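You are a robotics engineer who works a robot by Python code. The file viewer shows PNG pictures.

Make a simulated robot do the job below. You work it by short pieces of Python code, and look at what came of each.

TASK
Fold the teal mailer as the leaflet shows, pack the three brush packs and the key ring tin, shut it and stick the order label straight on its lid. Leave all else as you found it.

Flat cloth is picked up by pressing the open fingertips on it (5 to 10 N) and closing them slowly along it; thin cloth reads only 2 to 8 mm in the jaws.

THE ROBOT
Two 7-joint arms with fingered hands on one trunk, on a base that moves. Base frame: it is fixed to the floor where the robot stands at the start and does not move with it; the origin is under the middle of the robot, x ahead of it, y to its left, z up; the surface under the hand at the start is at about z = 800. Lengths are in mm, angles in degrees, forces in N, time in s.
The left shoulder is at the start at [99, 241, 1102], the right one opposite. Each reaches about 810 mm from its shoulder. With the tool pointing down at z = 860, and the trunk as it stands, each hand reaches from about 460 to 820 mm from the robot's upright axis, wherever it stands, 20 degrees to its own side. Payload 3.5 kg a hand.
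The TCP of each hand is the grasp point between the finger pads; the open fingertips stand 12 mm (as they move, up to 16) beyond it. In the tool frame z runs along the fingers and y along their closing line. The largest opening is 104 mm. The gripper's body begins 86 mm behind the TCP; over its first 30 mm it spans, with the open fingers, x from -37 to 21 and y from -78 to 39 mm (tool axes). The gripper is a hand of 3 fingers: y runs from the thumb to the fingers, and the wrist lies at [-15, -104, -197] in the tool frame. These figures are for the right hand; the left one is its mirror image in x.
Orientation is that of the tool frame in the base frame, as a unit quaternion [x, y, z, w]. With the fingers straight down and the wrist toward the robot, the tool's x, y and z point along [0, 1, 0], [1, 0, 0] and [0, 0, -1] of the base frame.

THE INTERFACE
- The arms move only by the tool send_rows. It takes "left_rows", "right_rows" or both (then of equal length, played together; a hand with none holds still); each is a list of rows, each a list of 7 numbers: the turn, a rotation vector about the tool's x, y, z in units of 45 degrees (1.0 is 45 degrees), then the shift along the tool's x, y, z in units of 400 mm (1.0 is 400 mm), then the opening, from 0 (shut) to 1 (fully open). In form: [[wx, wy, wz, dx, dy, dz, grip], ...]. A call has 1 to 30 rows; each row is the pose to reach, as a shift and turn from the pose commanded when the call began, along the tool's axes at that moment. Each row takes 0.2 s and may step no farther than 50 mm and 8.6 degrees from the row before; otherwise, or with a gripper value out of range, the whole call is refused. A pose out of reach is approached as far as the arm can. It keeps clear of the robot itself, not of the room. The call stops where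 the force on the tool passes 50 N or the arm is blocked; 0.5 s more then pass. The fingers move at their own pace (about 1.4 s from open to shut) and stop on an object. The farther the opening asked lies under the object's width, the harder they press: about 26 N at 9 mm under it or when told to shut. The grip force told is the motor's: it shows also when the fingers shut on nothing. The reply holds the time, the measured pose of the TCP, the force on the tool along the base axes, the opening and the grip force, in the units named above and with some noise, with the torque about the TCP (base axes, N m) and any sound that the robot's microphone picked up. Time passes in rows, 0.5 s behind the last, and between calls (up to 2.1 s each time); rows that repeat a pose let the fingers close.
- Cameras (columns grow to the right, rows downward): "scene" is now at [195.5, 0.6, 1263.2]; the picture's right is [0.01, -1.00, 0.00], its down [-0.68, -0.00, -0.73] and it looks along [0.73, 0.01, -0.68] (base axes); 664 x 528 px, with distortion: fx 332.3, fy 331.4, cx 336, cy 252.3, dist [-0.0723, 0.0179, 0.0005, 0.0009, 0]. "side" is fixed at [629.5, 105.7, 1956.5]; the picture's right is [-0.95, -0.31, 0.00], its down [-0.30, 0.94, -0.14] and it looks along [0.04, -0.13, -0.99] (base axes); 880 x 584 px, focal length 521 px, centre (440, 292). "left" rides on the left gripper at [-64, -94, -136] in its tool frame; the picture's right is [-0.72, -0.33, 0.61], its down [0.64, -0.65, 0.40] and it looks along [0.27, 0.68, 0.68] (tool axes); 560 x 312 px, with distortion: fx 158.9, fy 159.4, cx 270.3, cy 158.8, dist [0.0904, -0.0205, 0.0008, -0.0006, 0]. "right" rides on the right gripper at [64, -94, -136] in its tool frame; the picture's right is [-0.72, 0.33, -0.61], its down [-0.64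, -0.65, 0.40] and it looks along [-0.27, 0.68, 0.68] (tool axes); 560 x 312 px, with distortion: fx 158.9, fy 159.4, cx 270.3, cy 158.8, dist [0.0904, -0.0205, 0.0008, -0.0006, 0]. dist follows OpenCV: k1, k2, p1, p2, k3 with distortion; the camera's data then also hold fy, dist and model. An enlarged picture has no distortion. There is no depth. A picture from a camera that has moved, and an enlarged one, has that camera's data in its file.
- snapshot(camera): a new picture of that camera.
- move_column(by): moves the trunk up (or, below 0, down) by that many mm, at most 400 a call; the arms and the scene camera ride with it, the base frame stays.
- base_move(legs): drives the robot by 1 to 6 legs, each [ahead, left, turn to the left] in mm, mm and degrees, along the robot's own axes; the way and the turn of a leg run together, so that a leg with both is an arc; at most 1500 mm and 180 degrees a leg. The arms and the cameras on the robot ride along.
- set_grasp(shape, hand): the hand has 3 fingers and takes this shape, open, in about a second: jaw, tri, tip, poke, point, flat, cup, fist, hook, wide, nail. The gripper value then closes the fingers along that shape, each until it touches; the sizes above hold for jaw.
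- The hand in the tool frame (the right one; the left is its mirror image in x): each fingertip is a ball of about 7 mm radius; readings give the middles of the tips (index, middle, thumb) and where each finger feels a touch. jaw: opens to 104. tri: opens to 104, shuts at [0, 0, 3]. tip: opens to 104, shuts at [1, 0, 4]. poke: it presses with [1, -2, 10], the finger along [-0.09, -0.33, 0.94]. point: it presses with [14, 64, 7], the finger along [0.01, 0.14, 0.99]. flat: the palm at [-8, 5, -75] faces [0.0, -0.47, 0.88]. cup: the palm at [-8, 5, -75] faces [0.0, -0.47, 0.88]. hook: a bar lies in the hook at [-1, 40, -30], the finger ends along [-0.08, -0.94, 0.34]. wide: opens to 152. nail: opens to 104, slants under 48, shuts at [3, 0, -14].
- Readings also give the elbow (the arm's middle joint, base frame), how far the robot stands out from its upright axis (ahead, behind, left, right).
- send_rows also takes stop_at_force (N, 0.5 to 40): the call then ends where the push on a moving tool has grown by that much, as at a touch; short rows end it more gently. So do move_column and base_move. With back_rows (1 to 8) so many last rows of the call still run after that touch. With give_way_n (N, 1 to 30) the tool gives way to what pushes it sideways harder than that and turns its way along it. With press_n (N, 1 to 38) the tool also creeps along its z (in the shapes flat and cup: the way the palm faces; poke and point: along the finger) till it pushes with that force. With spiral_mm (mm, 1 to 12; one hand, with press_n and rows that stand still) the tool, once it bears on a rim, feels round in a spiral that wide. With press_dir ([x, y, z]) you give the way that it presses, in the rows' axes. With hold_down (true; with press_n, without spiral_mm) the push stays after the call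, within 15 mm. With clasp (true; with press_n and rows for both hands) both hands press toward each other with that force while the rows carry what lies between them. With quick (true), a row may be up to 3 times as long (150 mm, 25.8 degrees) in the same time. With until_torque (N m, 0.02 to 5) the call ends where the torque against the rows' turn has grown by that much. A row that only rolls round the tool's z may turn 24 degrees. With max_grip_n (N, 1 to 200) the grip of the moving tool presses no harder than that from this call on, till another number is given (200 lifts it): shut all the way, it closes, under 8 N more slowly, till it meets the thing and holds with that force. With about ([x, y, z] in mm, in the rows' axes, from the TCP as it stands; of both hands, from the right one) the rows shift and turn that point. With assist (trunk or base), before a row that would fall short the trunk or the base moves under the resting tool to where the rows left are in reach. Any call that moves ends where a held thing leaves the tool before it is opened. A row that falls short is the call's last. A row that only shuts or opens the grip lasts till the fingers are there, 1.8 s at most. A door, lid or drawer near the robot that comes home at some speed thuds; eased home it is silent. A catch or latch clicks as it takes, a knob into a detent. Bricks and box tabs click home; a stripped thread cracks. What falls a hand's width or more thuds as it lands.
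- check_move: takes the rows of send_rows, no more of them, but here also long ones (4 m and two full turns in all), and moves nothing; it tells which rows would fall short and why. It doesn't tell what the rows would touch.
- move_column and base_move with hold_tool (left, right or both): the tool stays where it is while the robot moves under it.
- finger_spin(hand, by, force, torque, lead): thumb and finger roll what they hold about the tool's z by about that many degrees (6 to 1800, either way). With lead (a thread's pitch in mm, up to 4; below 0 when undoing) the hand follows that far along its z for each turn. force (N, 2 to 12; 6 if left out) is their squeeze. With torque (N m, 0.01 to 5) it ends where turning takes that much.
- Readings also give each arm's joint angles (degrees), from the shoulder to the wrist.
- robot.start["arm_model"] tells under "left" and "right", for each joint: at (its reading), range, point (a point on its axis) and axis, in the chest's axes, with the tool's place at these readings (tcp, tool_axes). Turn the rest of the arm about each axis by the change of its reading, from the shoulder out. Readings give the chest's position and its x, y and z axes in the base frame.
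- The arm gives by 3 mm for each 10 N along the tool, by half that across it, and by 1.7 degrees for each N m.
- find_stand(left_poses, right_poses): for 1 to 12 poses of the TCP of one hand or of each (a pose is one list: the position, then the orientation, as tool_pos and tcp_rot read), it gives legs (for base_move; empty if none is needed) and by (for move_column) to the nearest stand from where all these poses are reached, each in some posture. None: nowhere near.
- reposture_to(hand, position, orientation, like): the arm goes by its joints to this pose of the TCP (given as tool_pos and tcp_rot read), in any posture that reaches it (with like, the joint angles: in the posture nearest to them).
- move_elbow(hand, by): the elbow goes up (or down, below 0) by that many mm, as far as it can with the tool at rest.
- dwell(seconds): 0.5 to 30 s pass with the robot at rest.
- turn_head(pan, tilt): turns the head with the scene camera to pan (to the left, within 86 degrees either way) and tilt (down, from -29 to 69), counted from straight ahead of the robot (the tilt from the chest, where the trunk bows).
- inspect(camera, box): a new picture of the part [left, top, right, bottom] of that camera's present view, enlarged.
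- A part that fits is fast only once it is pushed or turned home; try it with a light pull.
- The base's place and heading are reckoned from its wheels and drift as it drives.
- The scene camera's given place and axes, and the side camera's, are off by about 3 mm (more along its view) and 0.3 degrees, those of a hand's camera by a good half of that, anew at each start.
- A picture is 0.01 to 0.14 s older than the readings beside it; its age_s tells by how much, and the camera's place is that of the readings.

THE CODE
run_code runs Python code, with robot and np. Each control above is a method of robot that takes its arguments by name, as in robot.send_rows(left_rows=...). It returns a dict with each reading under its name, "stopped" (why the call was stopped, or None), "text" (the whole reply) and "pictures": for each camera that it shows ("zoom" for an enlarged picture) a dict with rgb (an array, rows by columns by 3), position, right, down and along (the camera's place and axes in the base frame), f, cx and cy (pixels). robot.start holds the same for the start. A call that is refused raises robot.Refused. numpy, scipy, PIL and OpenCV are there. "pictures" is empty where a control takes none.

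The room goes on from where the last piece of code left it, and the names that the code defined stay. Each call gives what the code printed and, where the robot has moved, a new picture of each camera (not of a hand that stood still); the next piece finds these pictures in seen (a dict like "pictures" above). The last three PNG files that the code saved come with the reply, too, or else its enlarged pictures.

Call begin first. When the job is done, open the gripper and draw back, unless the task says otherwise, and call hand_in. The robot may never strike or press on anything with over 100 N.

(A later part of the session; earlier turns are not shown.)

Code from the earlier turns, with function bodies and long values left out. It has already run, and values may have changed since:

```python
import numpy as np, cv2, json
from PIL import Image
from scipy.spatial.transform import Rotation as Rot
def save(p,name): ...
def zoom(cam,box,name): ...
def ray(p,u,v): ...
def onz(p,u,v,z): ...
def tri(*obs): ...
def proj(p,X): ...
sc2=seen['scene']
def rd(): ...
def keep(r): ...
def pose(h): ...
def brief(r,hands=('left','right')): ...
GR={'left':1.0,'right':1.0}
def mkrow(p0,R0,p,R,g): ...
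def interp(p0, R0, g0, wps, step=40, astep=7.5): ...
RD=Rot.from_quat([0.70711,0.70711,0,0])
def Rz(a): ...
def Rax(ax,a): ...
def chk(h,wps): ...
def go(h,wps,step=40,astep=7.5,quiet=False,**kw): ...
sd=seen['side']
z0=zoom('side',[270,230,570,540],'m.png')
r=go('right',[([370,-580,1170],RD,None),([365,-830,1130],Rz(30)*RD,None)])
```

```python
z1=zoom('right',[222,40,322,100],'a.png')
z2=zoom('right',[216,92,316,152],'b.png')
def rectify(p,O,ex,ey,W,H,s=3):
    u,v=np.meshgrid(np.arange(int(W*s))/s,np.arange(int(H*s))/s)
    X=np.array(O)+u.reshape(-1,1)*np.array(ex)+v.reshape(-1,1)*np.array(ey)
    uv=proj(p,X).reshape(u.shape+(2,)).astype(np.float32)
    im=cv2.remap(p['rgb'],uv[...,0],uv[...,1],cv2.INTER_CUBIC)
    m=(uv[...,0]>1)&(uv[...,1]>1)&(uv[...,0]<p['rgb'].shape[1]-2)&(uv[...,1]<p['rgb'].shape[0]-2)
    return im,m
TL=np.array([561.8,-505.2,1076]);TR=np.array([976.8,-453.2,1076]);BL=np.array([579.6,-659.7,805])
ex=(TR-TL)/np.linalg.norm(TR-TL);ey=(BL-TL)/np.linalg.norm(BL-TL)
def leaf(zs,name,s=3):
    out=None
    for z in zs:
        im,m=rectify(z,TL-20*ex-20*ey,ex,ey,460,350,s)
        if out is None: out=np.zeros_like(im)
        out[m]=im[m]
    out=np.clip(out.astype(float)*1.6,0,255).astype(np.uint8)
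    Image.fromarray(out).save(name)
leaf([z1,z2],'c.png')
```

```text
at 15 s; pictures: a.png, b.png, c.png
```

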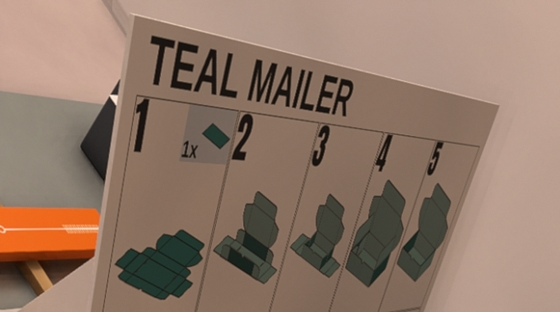

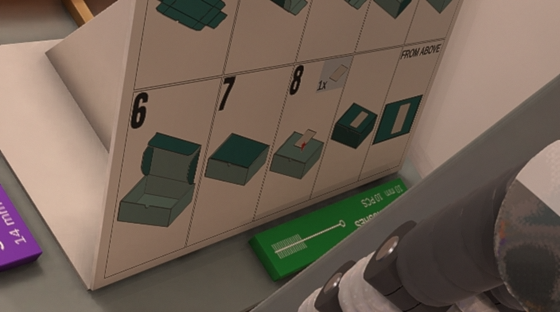

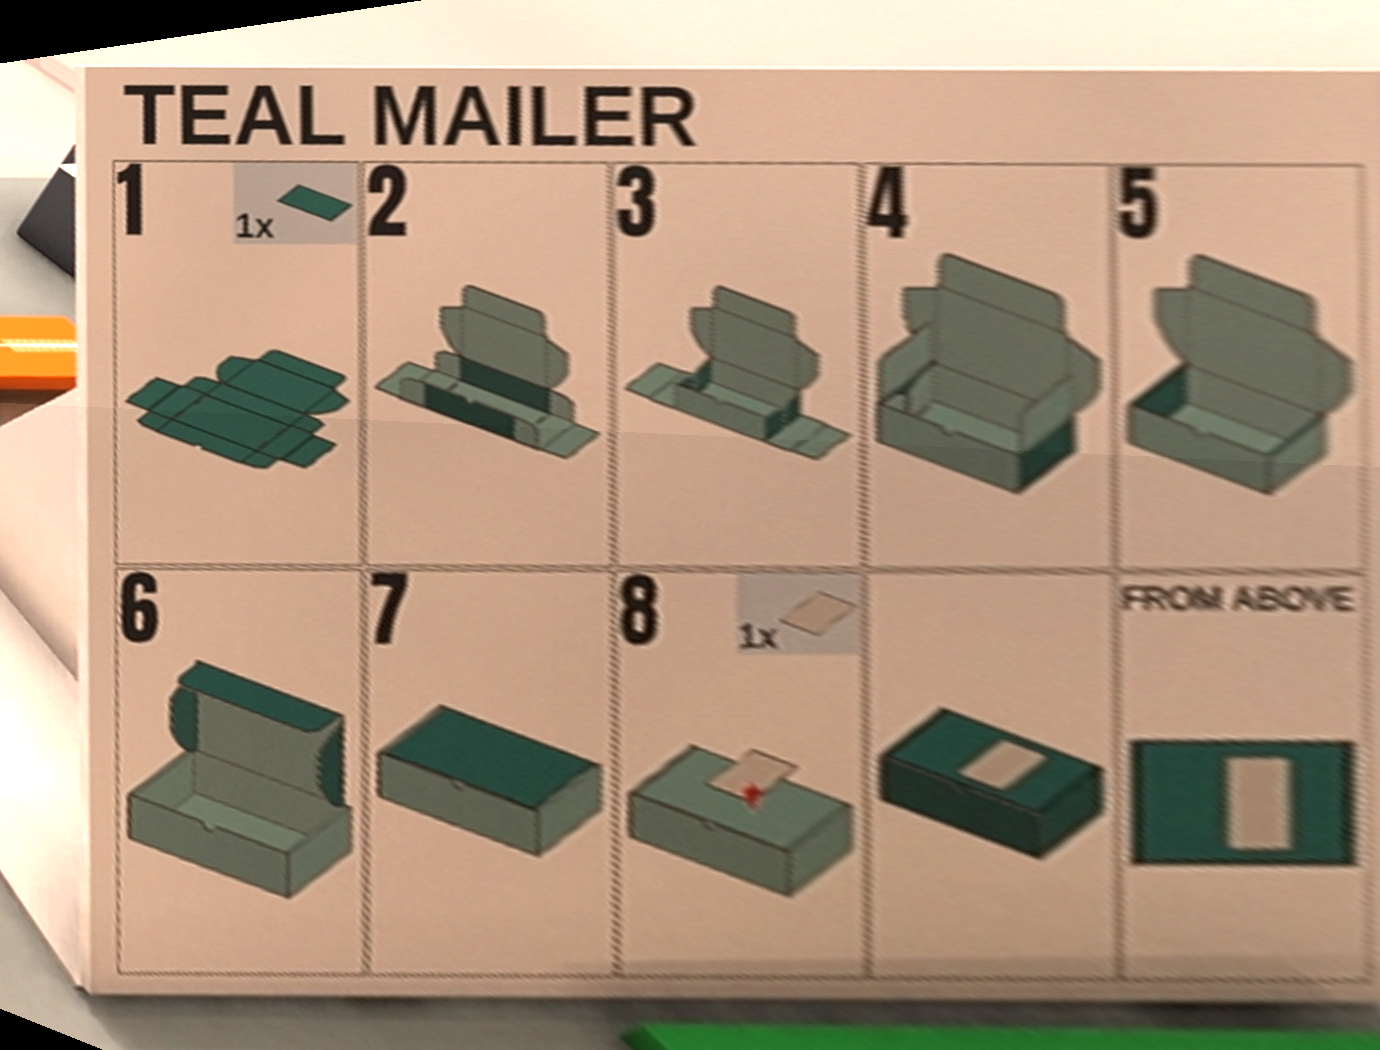

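```python
def topview(p,z,x0,x1,y0,y1,s=2,name=None,grid=50,gain=1.4):
    # picture: up = +x, left = +y
    im,m=rectify(p,[x1,y1,z],[0,-1,0],[-1,0,0],y1-y0,x1-x0,s)
    im=np.clip(im.astype(float)*gain,0,255).astype(np.uint8)
    if grid:
        for x in range(int(np.ceil(x0/grid))*grid,int(x1),grid):
            v=int((x1-x)*s); cv2.line(im,(0,v),(12,v),(255,255,0),1); cv2.putText(im,str(x),(14,v+4),0,0.4,(255,255,0),1)
        for y in range(int(np.ceil(y0/grid))*grid,int(y1),grid):
            u=int((y1-y)*s); cv2.line(im,(u,0),(u,12),(255,255,0),1); cv2.putText(im,str(y),(u-12,24),0,0.4,(255,255,0),1)
    if name: Image.fromarray(im).save(name)
    return im
print({k:v for k,v in z0.items() if k!='rgb'})
P={'floorBR':(461,153),'floorBL':(424,388),'floorFR':(594,173),'floorFL':(559,408),'frontR':(650,183),'frontL':(623,417),'lidhR':(399,148),'lidhL':(363,377),'lidfR':(275,134),'lidfL':(238,350),'tuck':(199,235),
'sideRb':(470,91),'sideRf':(599,108),'innerRb':(485,30),'innerRf':(602,46),'sideLb':(415,457),'sideLf':(549,476),'innerLb':(411,529),'innerLf':(534,547)}
for k,v in P.items(): print(k,onz(z0,*v,802))
topview(z0,802,380,960,-200,460,2,'a.png')
z3=zoom('side',[400,235,545,335],'b.png')
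z4=zoom('side',[385,425,530,525],'c.png')
```

```text
{'position': array([ 629.5,  105.7, 1956.5]), 'right': array([-1. , -0.3,  0. ]), 'down': array([-0.3,  0.9, -0.1]), 'along': array([ 0. , -0.1, -1. ]), 'f': 980.7, 'cx': 477.7, 'cy': 116.8, 'age_s': 0.035}
floorBR [685.6  -4.2 802. ]
floorBL [642.5 265.8 802. ]
floorFR [528.9 -29.7 802. ]
floorFL [488.9 239.6 802. ]
frontR [462.7 -38.6 802. ]
frontL [416.6 226.8 802. ]
lidhR [757.3  12.7 802. ]
lidhL [712.8 275.5 802. ]
lidfR [902.6  41.9 802. ]
lidfL [859.4 291.  802. ]
tuck [947.4 181.3 802. ]
sideRb [698.3 -78.2 802. ]
sideRf [ 545.8 -105.7  802. ]
innerRb [ 704.  -154.6  802. ]
innerRf [ 564.2 -179.   802. ]
sideLb [628.3 341.  802. ]
sideLf [477.7 314.2 802. ]
innerLb [608.1 416.2 802. ]
innerLf [471.  392.2 802. ]
at 15 s; pictures: a.png, b.png, c.png
```

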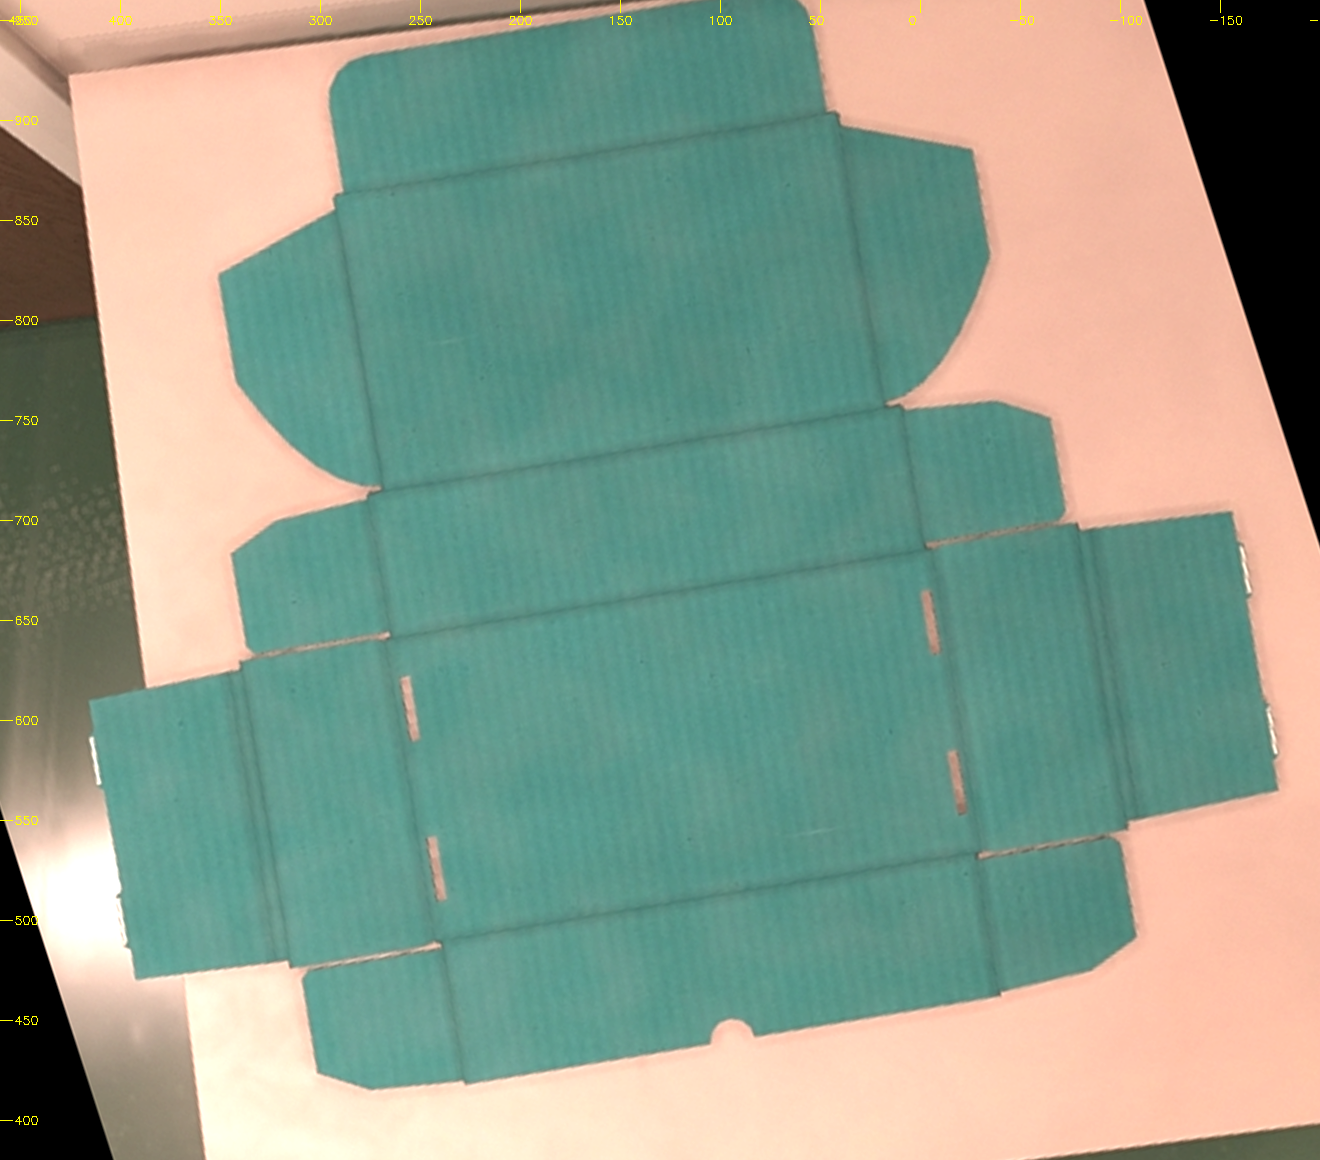

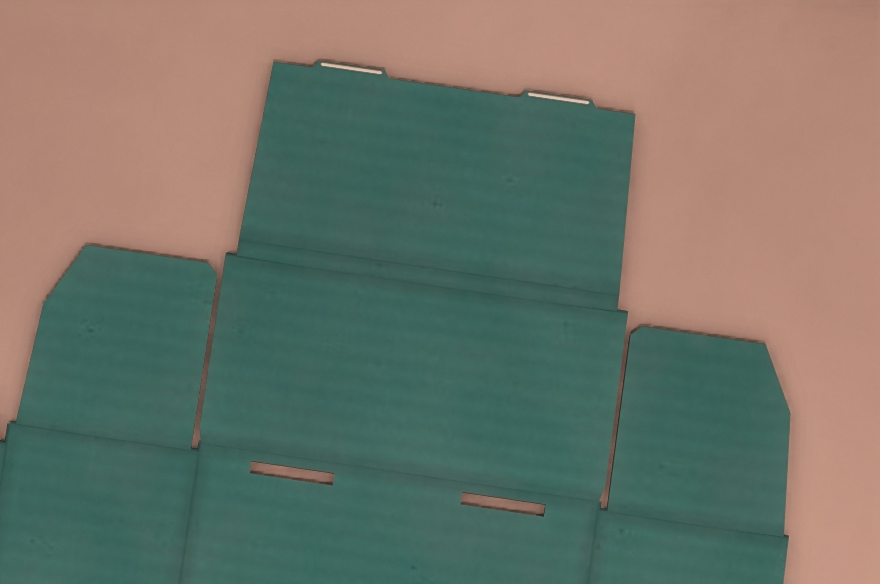

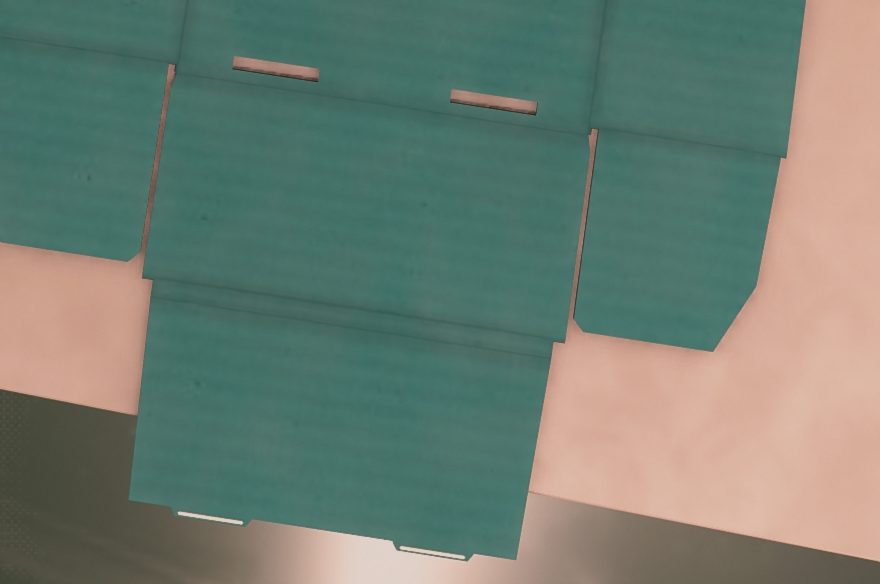

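```python
r=go('right',[([370,-620,1170],RD,None),([410,-600,1170],RD,None)])
r=keep(robot.base_move(legs=[[40,200,0],[0,205,9.6]])); brief(r); print(r['robot x, y, heading'], r['chest position'], r['chest axes'])
r=keep(robot.turn_head(pan=0,tilt=45))
```

```text
t=17.0 stop=None
 right p=[ 407.4 -598.  1172.3] F=[ 0.1  1.  -0.1] w=103.7 gf=0.1 y=[1.0, 0.01, -0.01] z=[-0.01, -0.0, -1.0] j=[93, 50, -58, 122, 69, -102, 62]
  right joints allow a turn about the tool's z of: [140.0, -200.0]
t=20.5 stop=None
 left p=[ 426.6  152.8 1317.6] F=[ 0.5  0.1 -0.1] w=103.7 gf=0.0 y=[0.99, 0.16, -0.0] z=[-0.0, -0.0, -1.0] j=[116, 15, -60, 90, 72, -115, 67]
 right p=[ 462.1 -110.7 1173.4] F=[0.3 0.5 0. ] w=103.7 gf=0.0 y=[0.99, 0.17, -0.01] z=[-0.01, -0.01, -1.0] j=[93, 50, -58, 122, 69, -102, 62]
[-27.4, 19.3, 9.2] [8.1, 27.8, 1238.0] [[0.9822, 0.157, -0.1031], [-0.1578, 0.9875, -0.0001], [0.1017, 0.0164, 0.9947]]
at 22 s; pictures: scene, right, left, side
```

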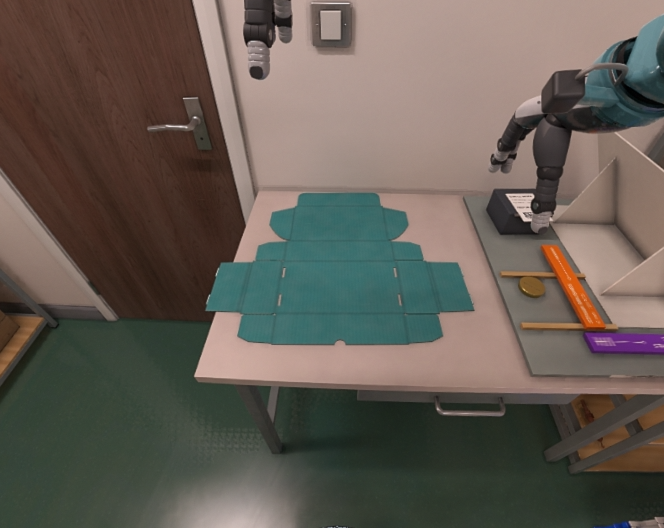

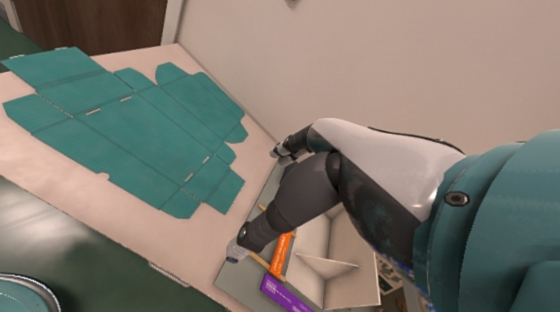

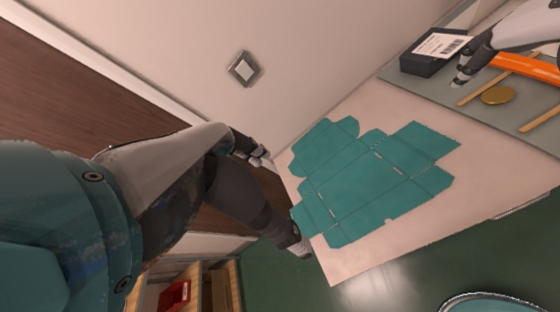

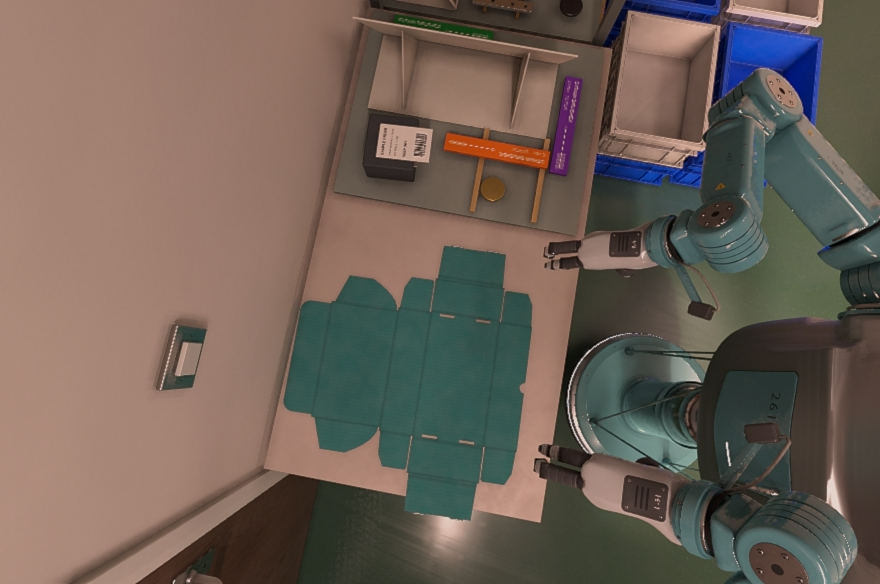

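```python
def Ryz(y,z):
    z=np.array(z,float);z/=np.linalg.norm(z);y=np.array(y,float);y-=z*(y@z);y/=np.linalg.norm(y)
    return Rot.from_matrix(np.stack([np.cross(y,z),y,z],1))
Rp=Rz(50)*Ryz([0,-1,0],[1,0,0])
chk('right',[([560,-80,1200],Rz(9)*RD),([630,-20,1200],Rp)])
r=go('right',[([560,-80,1200],Rz(9)*RD,None),([630,-20,1200],Rp,None)])
def prof(h='right',xo=0):
    p,R=pose(h); M=R.as_matrix()
    c=proj(seen['side'],p+R.apply([0,-20,-60]))[0]
    z=robot.inspect(camera='side',box=[int(c[0]-135),int(c[1]-90),int(c[0]+135),int(c[1]+90)])['pictures']['zoom']
    im,m=rectify(z,p+R.apply([xo,-120,-160]),M[:,1],M[:,2],250,200,1.8)
    im=np.clip(im.astype(float)*1.5,0,255).astype(np.uint8)
    for y in range(-100,130,50):
        for zz in range(-150,40,50): cv2.drawMarker(im,(int((y+120)*1.8),int((zz+160)*1.8)),(255,255,0) if (y or zz) else (255,0,0),0,8)
    return im
ims=[]
for sh,g in [('jaw',1),('jaw',0),('nail',0.35),('nail',0),('point',1),('poke',1),('flat',1),('hook',1),('fist',1)]:
    if sh!=rd()['right_shape']: keep(robot.set_grasp(shape=sh,hand='right')); GR['right']=1
    if g!=1: go('right',[(None,None,g,8)],quiet=True)
    print(sh,g,rd()['right_fingertips'],rd()['right_gripper_width'])
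    im=prof(); cv2.putText(im,sh+str(g),(5,20),0,0.7,(255,255,255),2); ims.append(im)
Image.fromarray(np.vstack([np.hstack(ims[i:i+3]) for i in (0,3,6)])).save('a.png')
```

```text
every row is in reach
right fingertips at the last pose, as now bent (base frame): [[677.0, -57.0, 1204.0], [678.0, -56.0, 1187.0], [586.0, 18.0, 1198.0]]
t=25.6 stop=None
 right p=[ 631.2  -22.5 1198.9] F=[ 0.1 -0.9  0.8] w=103.7 gf=0.1 y=[0.77, -0.64, -0.0] z=[0.64, 0.77, 0.0] j=[48, 29, -36, 111, -9, -55, 140]
  right joints allow a turn about the tool's z of: [130.0, -50.0]
jaw 1 [[5.9, 57.9, 3.5], [-11.7, 60.1, 3.7], [0.6, -58.2, 2.1]] 103.7
jaw 0 [[7.2, 2.8, 3.8], [-8.5, -0.1, 2.6], [1.1, -2.3, 2.2]] 0.0
nail 0.35 [[1.3, 25.3, -14.6], [-8.9, -4.3, -47.5], [1.6, -25.7, -14.7]] 36.6
nail 0 [[3.7, 2.8, -14.0], [-9.5, -3.6, -58.4], [2.9, -5.9, -14.9]] 0.0
point 1 [[13.7, 63.2, -1.3], [-9.9, -6.6, -55.0], [18.9, 34.5, -28.8]] 0.0
poke 1 [[2.7, -3.2, 1.3], [-9.5, -2.8, -41.6], [14.3, 3.7, -36.1]] 0.0
flat 1 [[10.9, 92.9, -19.7], [-11.2, 103.5, -15.9], [42.0, 52.6, -44.5]] 0.0
hook 1 [[7.4, 34.3, -15.4], [-10.9, 38.8, -9.8], [49.7, 49.2, -41.9]] 40.0
fist 1 [[5.6, -5.4, -55.8], [-10.1, -7.7, -51.2], [20.0, 22.0, -20.1]] 0.1
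at 45 s; pictures: scene, right, side, a.png
```

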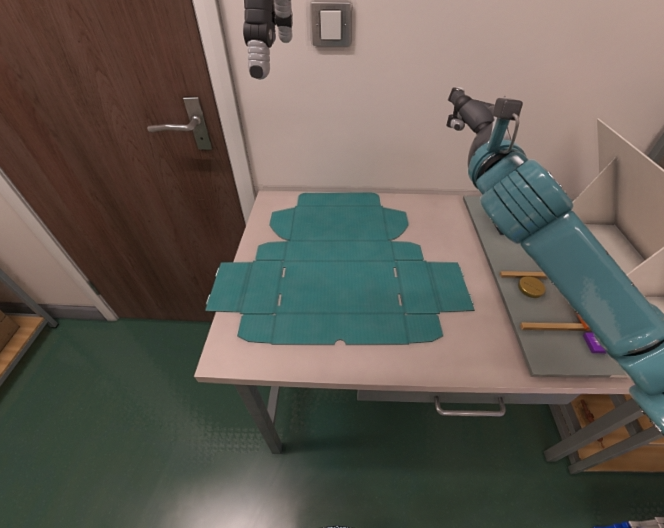

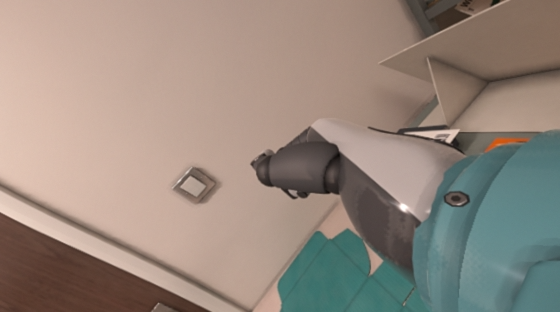

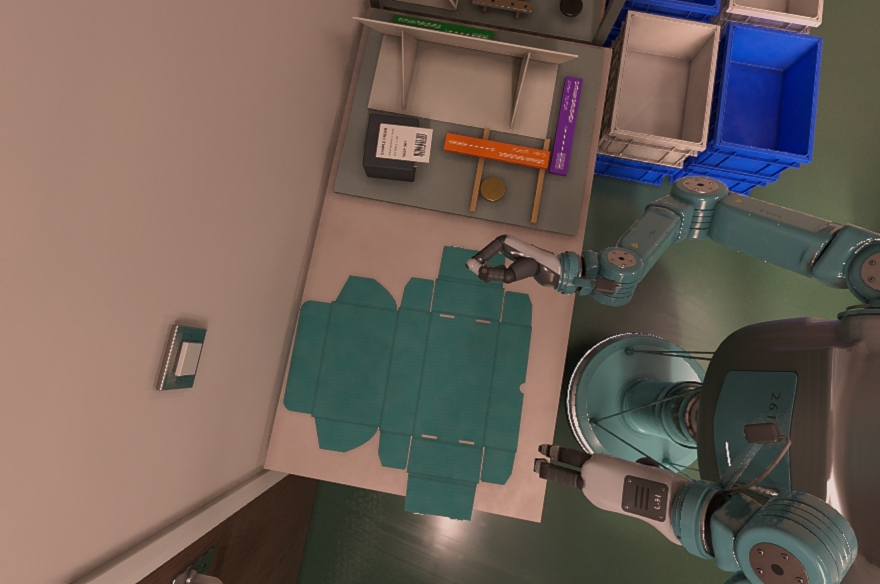

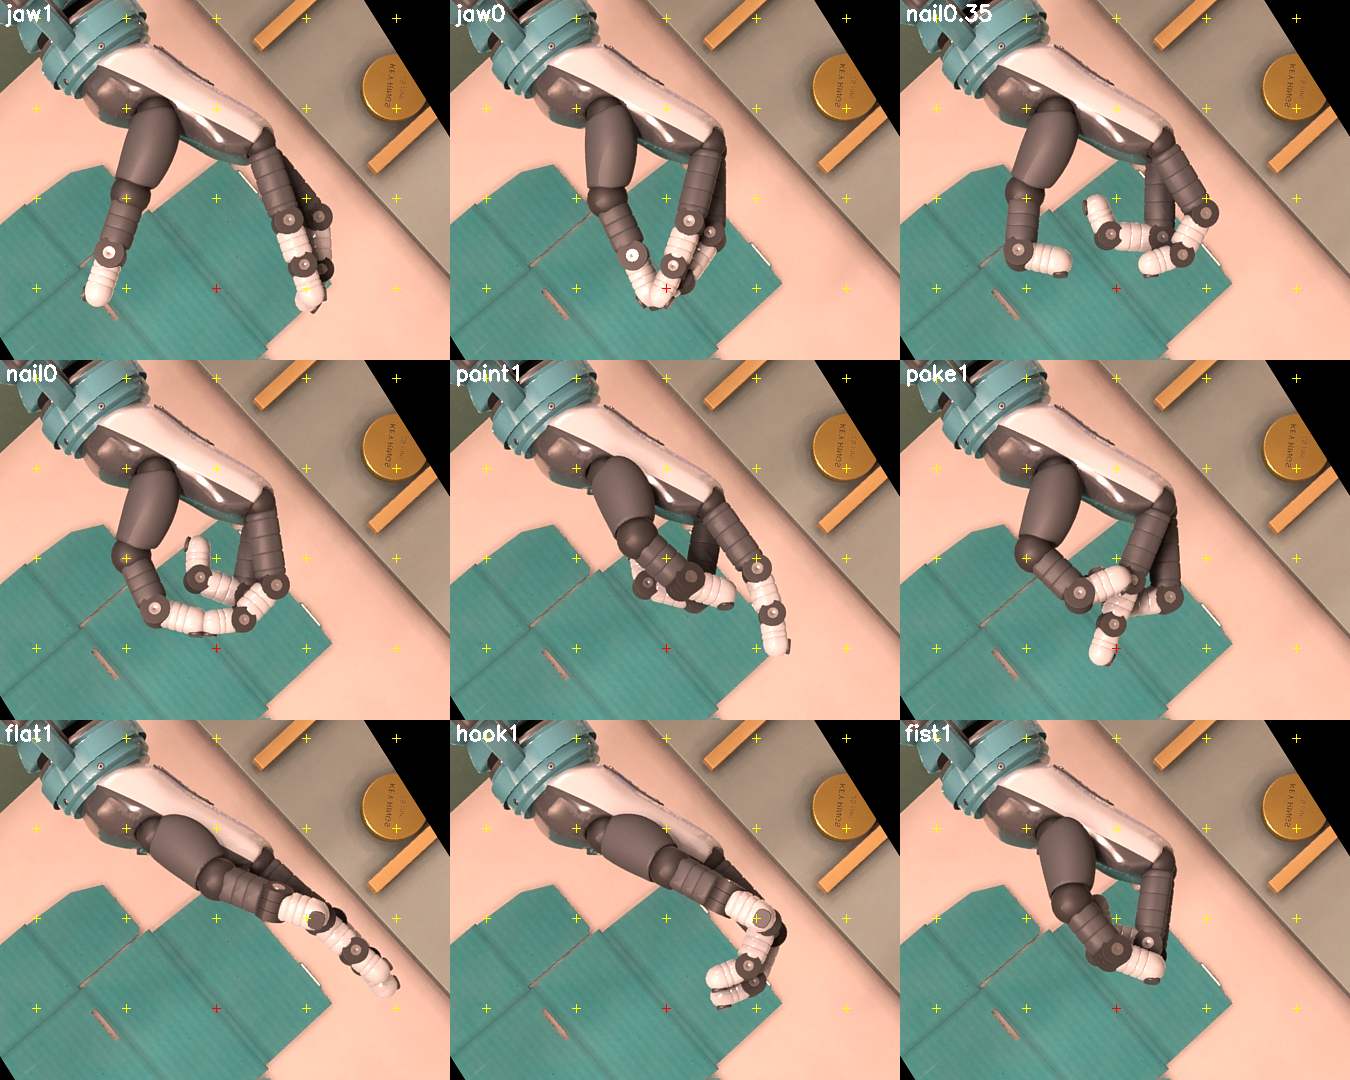

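```python
HP=ims
BX={'o':np.array([586,118,800.]),'a':9.3}
def B(u,v,h): return BX['o']+Rz(BX['a']).apply([u,v,h])
def toB(p): return Rz(-BX['a']).apply(np.array(p,float)-BX['o'])
def Rb(y,z): return Rz(BX['a'])*Ryz(y,z)
def shape(h,s):
    keep(robot.set_grasp(shape=s,hand=h)); GR[h]=1.0
def tips(h):
    p,R=pose(h); return np.array([toB(p+R.apply(t)) for t in rd()[h+'_fingertips']])
def bview(p,h,u0,u1,v0,v1,s=2,name=None,grid=50,gain=1.4,off=(0,0,0)):
    ev=Rz(BX['a']).apply([0,-1,0]);eu=Rz(BX['a']).apply([-1,0,0])
    im,m=rectify(p,B(u1,v1,h)+np.array(off),ev,eu,v1-v0,u1-u0,s)
    im=np.clip(im.astype(float)*gain,0,255).astype(np.uint8)
    if grid:
        for x in range(int(np.ceil(u0/grid))*grid,int(u1),grid):
            v=int((u1-x)*s); cv2.line(im,(0,v),(12,v),(255,255,0),1); cv2.putText(im,str(x),(14,v+4),0,0.4,(255,255,0),1)
        for y in range(int(np.ceil(v0/grid))*grid,int(v1),grid):
            u=int((v1-y)*s); cv2.line(im,(u,0),(u,12),(255,255,0),1); cv2.putText(im,str(y),(u-12,24),0,0.4,(255,255,0),1)
    if name: Image.fromarray(im).save(name)
    return im
shape('right','jaw')
DN=Rb([1,0,0],[0,0,-1])
go('right',[(B(-60,-230,300),DN,None),(B(-60,-230,200),DN,None)])
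go('left',[(B(-40,235,450),DN,None),(B(-20,235,200),DN,None)])
print(rd()['chest position'])
zs=zoom('scene',[195,175,490,365],'a.png')
```

```text
t=50.0 stop=None
 right p=[ 562.7 -119.9 1002.6] F=[-0.4  0.7 -0.2] w=101.9 gf=0.1 y=[0.99, 0.16, 0.0] z=[0.0, 0.0, -1.0] j=[75, 49, -69, 104, 48, -74, 54]
  right joints allow a turn about the tool's z of: [140.0, -120.0]
t=53.1 stop=None
 left p=[528.3 346.6 997.1] F=[ 0.5 -0.4  0.5] w=103.7 gf=0.1 y=[0.99, 0.16, -0.0] z=[-0.0, -0.0, -1.0] j=[84, 45, -80, 93, 53, -68, 52]
  left joints allow a turn about the tool's z of: [90.0, -110.0]
[7.6, 28.9, 1238.4]
at 53 s; pictures: scene, right, left, side, a.png
```

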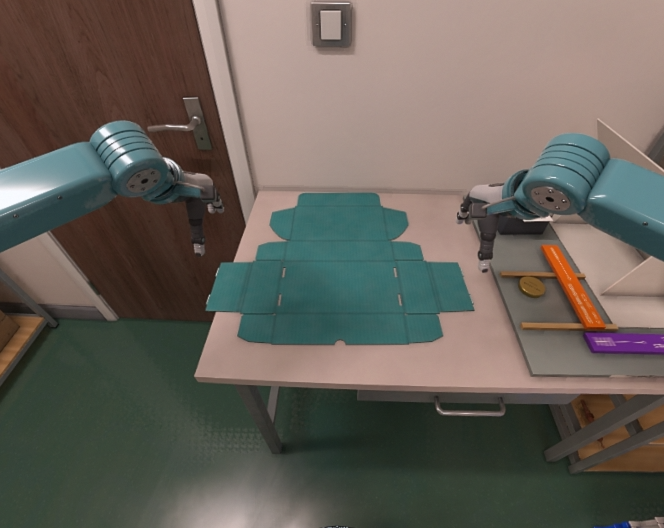

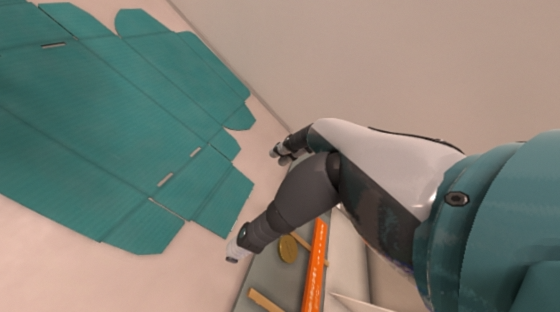

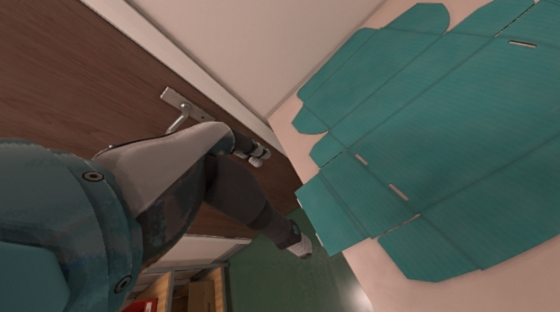

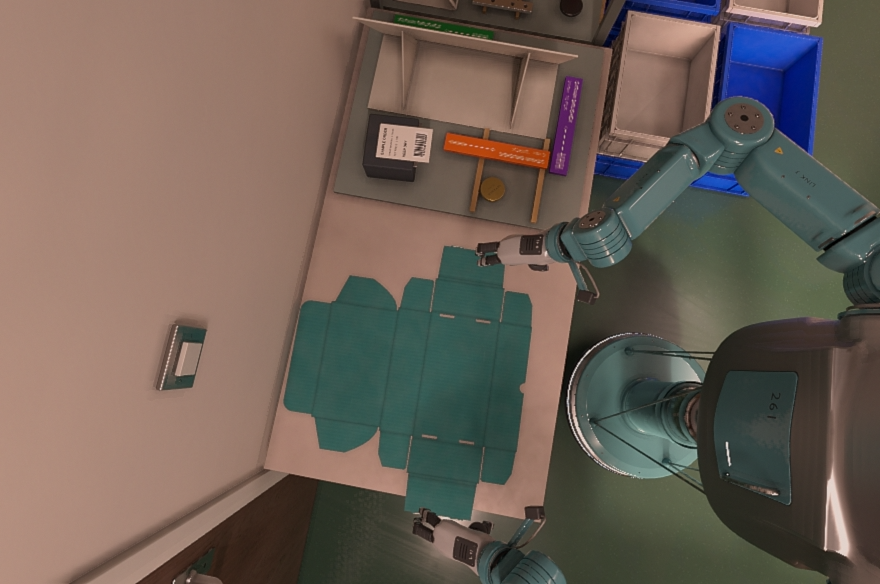

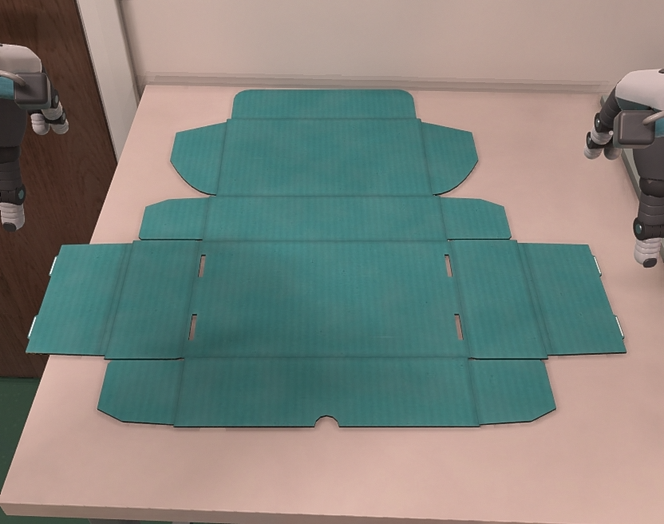

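```python
zr=robot.inspect(camera='right',box=[0,20,280,280])['pictures']['zoom']
zl=robot.inspect(camera='left',box=[280,20,560,290])['pictures']['zoom']
zd=robot.inspect(camera='side',box=[360,235,560,530])['pictures']['zoom']
ims=[bview(p,2,-170,170,-310,310,2) for p in (zs,zd,zr,zl)]
Image.fromarray(np.vstack(ims[:2])).save('a.png')
Image.fromarray(np.vstack(ims[2:])).save('b.png')
def slots(im,s=2,u1=170,v1=310):
    hsv=im.astype(int); m=(hsv[...,0]>hsv[...,1]).astype(np.uint8)
    n,lab,st,c=cv2.connectedComponentsWithStats(m)
    return [(round(u1-c[i][1]/s,1),round(v1-c[i][0]/s,1),st[i][4]) for i in range(1,n) if 150<st[i][4]<900 and st[i][3]>40]
for im in ims: print(slots(im))
```

```text
[(np.float64(41.7), np.float64(127.3), np.int32(438)), (np.float64(40.0), np.float64(-139.0), np.int32(430)), (np.float64(-40.5), np.float64(127.6), np.int32(435)), (np.float64(-41.1), np.float64(-138.7), np.int32(460))]
[(np.float64(119.1), np.float64(308.7), np.int32(176)), (np.float64(42.0), np.float64(132.5), np.int32(558)), (np.float64(42.3), np.float64(-131.7), np.int32(612)), (np.float64(-39.2), np.float64(132.2), np.int32(612)), (np.float64(-38.6), np.float64(-131.8), np.int32(609))]
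[(np.float64(46.0), np.float64(132.1), np.int32(330)), (np.float64(45.6), np.float64(-133.5), np.int32(458)), (np.float64(-35.4), np.float64(132.3), np.int32(361)), (np.float64(-36.8), np.float64(-133.2), np.int32(439))]
[(np.float64(48.9), np.float64(128.9), np.int32(535)), (np.float64(48.5), np.float64(-134.7), np.int32(456)), (np.float64(-28.3), np.float64(308.5), np.int32(326)), (np.float64(-32.6), np.float64(128.9), np.int32(504))]
at 53 s; pictures: a.png, b.png
```

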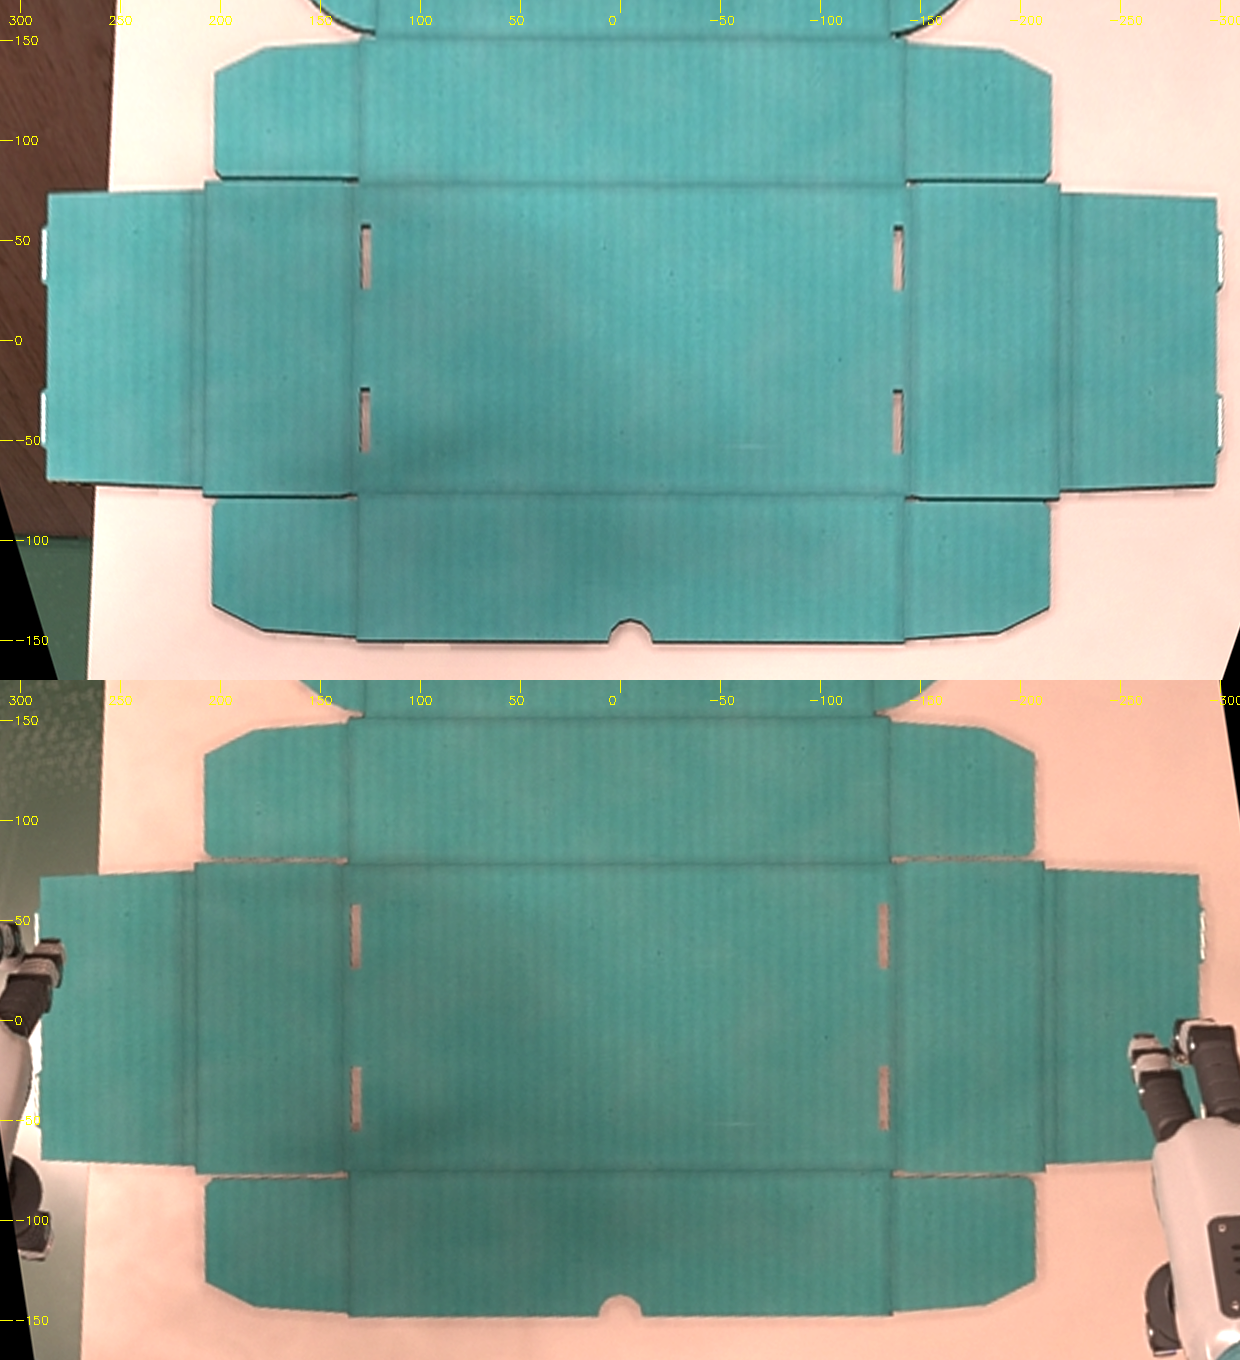

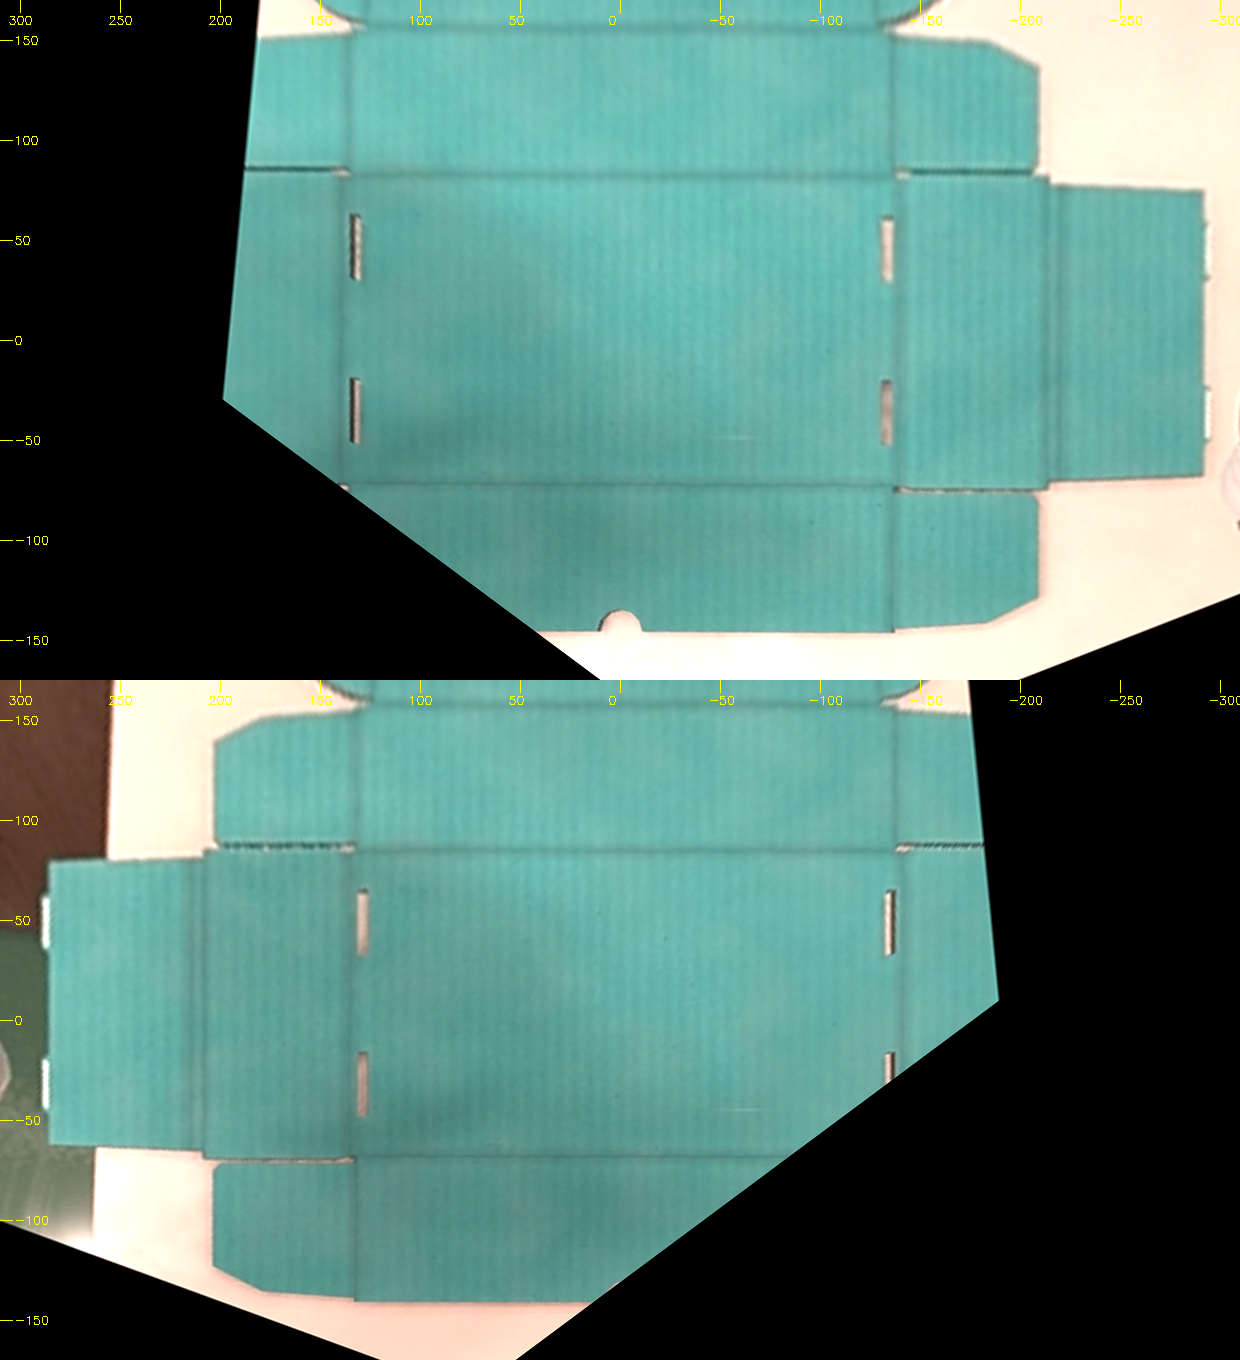

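```python
BX['o']=B(4,-2,0)
go('left',[(B(0,232,40),DN,None)])
r=go('left',[(B(0,232,0),DN,None,10)],stop_at_force=3)
print(tips('left'))
def hold(h,n=12,rows=6,**kw):
    r=keep(robot.send_rows(**{h+'_rows':[[0,0,0,0,0,0,GR[h]]]*rows},press_n=n,hold_down=True,**kw)); brief(r,(h,)); return r
r=hold('left',14)
print(tips('left'))
shape('right','nail')
go('right',[(B(-150,-60,120),DN,0.42),(B(-150,-60,40),DN,0.42,6)])
print(rd()['right_fingertips'],tips('right'))
```

```text
t=54.4 stop=None
 left p=[552.7 346.6 844.9] F=[0.  0.4 0.2] w=103.7 gf=0.0 y=[0.99, 0.16, 0.0] z=[0.0, 0.0, -1.0] j=[69, 34, -83, 72, 42, -49, 53]
  left joints allow a turn about the tool's z of: [20.0, -80.0]
t=56.6 stop=stopped in row 9 (left hand): the force on the tool changed by as much as was asked; the commanded pose now lies on the row's line, as far along as the tool got
 left p=[554.  344.7 814.7] F=[0.3 0.  0.6] w=103.8 gf=0.1 y=[0.99, 0.16, 0.01] z=[0.01, 0.0, -1.0] j=[67, 32, -85, 67, 40, -44, 54]
  left joints allow a turn about the tool's z of: [20.0, -70.0] | stopped in row 9 (left hand): the force on the tool changed by as much as was asked; the commanded pose now lies on the row's line, as far along as the tool got
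[[ 58.6 225.2  11.8]
 [ 59.7 241.8  11.6]
 [-57.3 230.6  12.8]]
t=58.4 stop=None
 left p=[554.5 344.6 813.7] F=[-4.2  0.2 15. ] w=102.1 gf=0.1 y=[0.99, 0.16, 0.03] z=[0.03, 0.01, -1.0] j=[66, 32, -85, 67, 37, -44, 56]
  left joints allow a turn about the tool's z of: [20.0, -70.0]
[[ 59.1 225.1  12.3]
 [ 59.3 241.7  11.4]
 [-58.8 231.5  10.2]]
t=62.9 stop=None
 right p=[454.2  33.9 839.6] F=[-0.3 -0.2  0.3] w=43.2 gf=0.1 y=[0.99, 0.16, -0.0] z=[-0.0, 0.0, -1.0] j=[60, 25, -85, 102, 20, -79, 82]
  right joints allow a turn about the tool's z of: [130.0, -60.0]
[[1.6, 28.6, -14.2], [-9.8, -3.3, -47.2], [0.5, -29.9, -15.6]] [[-119.   -58.1   53.8]
 [-150.9  -69.6   86.8]
 [-177.5  -59.2   55.2]]
at 63 s; pictures: scene, right, left, side
```

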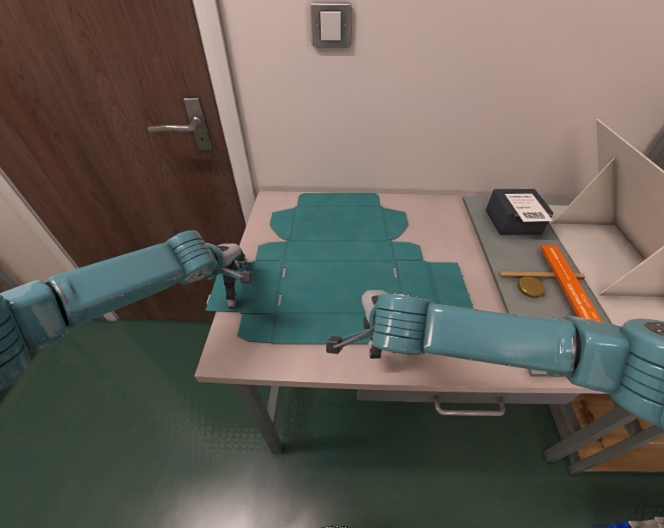

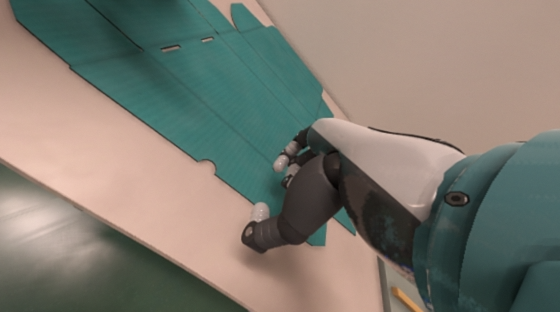

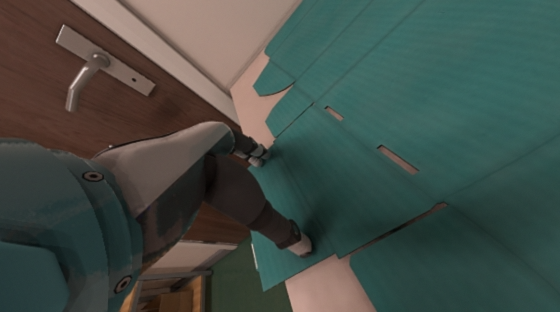

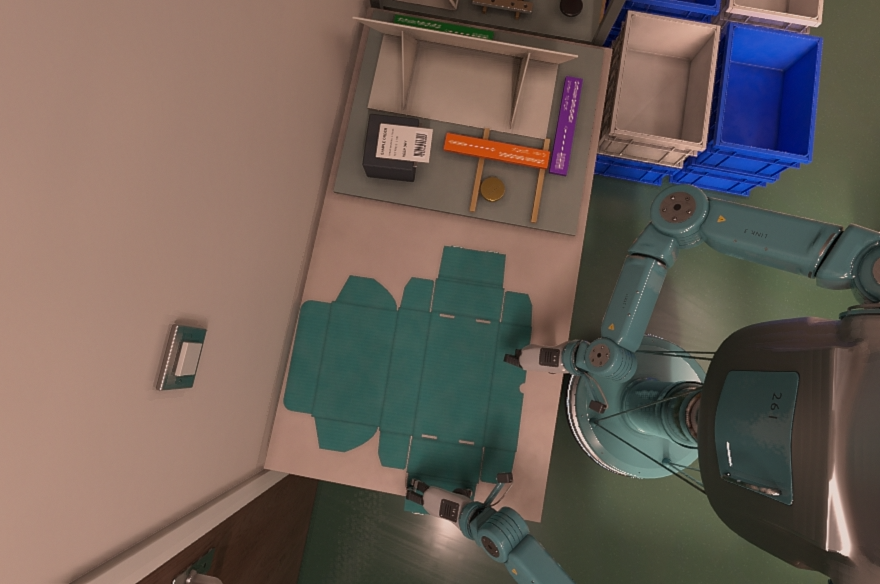

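```python
def tcp_for(tip_b,R,t):
    return B(*tip_b)-R.apply(t)
TH=np.array([0.5,-29.9,-15.6]); IX=np.array([1.6,28.6,-14.2])
def tilt(a,yaw=0):
    a=np.radians(a); return Rz(yaw)*Rb([np.cos(a),0,np.sin(a)],[np.sin(a),0,-np.cos(a)])
R1=tilt(7)
go('right',[(tcp_for((-168,-50,22),R1,TH),R1,None,4)])
r=go('right',[(tcp_for((-168,-50,2),R1,TH),R1,None,12)],stop_at_force=2)
print(tips('right'))
z=zoom('right',[210,130,370,270],'a.png')
```

```text
t=64.2 stop=None
 right p=[463.3  45.  810.4] F=[ 0.2 -1.4  0.3] w=43.2 gf=0.1 y=[0.98, 0.16, 0.12] z=[0.12, 0.02, -0.99] j=[57, 23, -89, 97, 8, -75, 87]
  right joints allow a turn about the tool's z of: [120.0, -70.0]
t=66.8 stop=stopped in row 10 (right hand): the force on the tool changed by as much as was asked; the commanded pose now lies on the row's line, as far along as the tool got
 right p=[462.8  44.  797.2] F=[-0.3 -0.1  1.6] w=43.1 gf=0.1 y=[0.98, 0.16, 0.12] z=[0.12, 0.02, -0.99] j=[56, 22, -90, 95, 6, -73, 88]
  right joints allow a turn about the tool's z of: [120.0, -70.0] | stopped in row 10 (right hand): the force on the tool changed by as much as was asked; the commanded pose now lies on the row's line, as far along as the tool got
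[[-110.9  -49.5   14.8]
 [-146.6  -60.9   43.6]
 [-169.1  -50.6    9. ]]
at 67 s; pictures: scene, right, left, side, a.png
```

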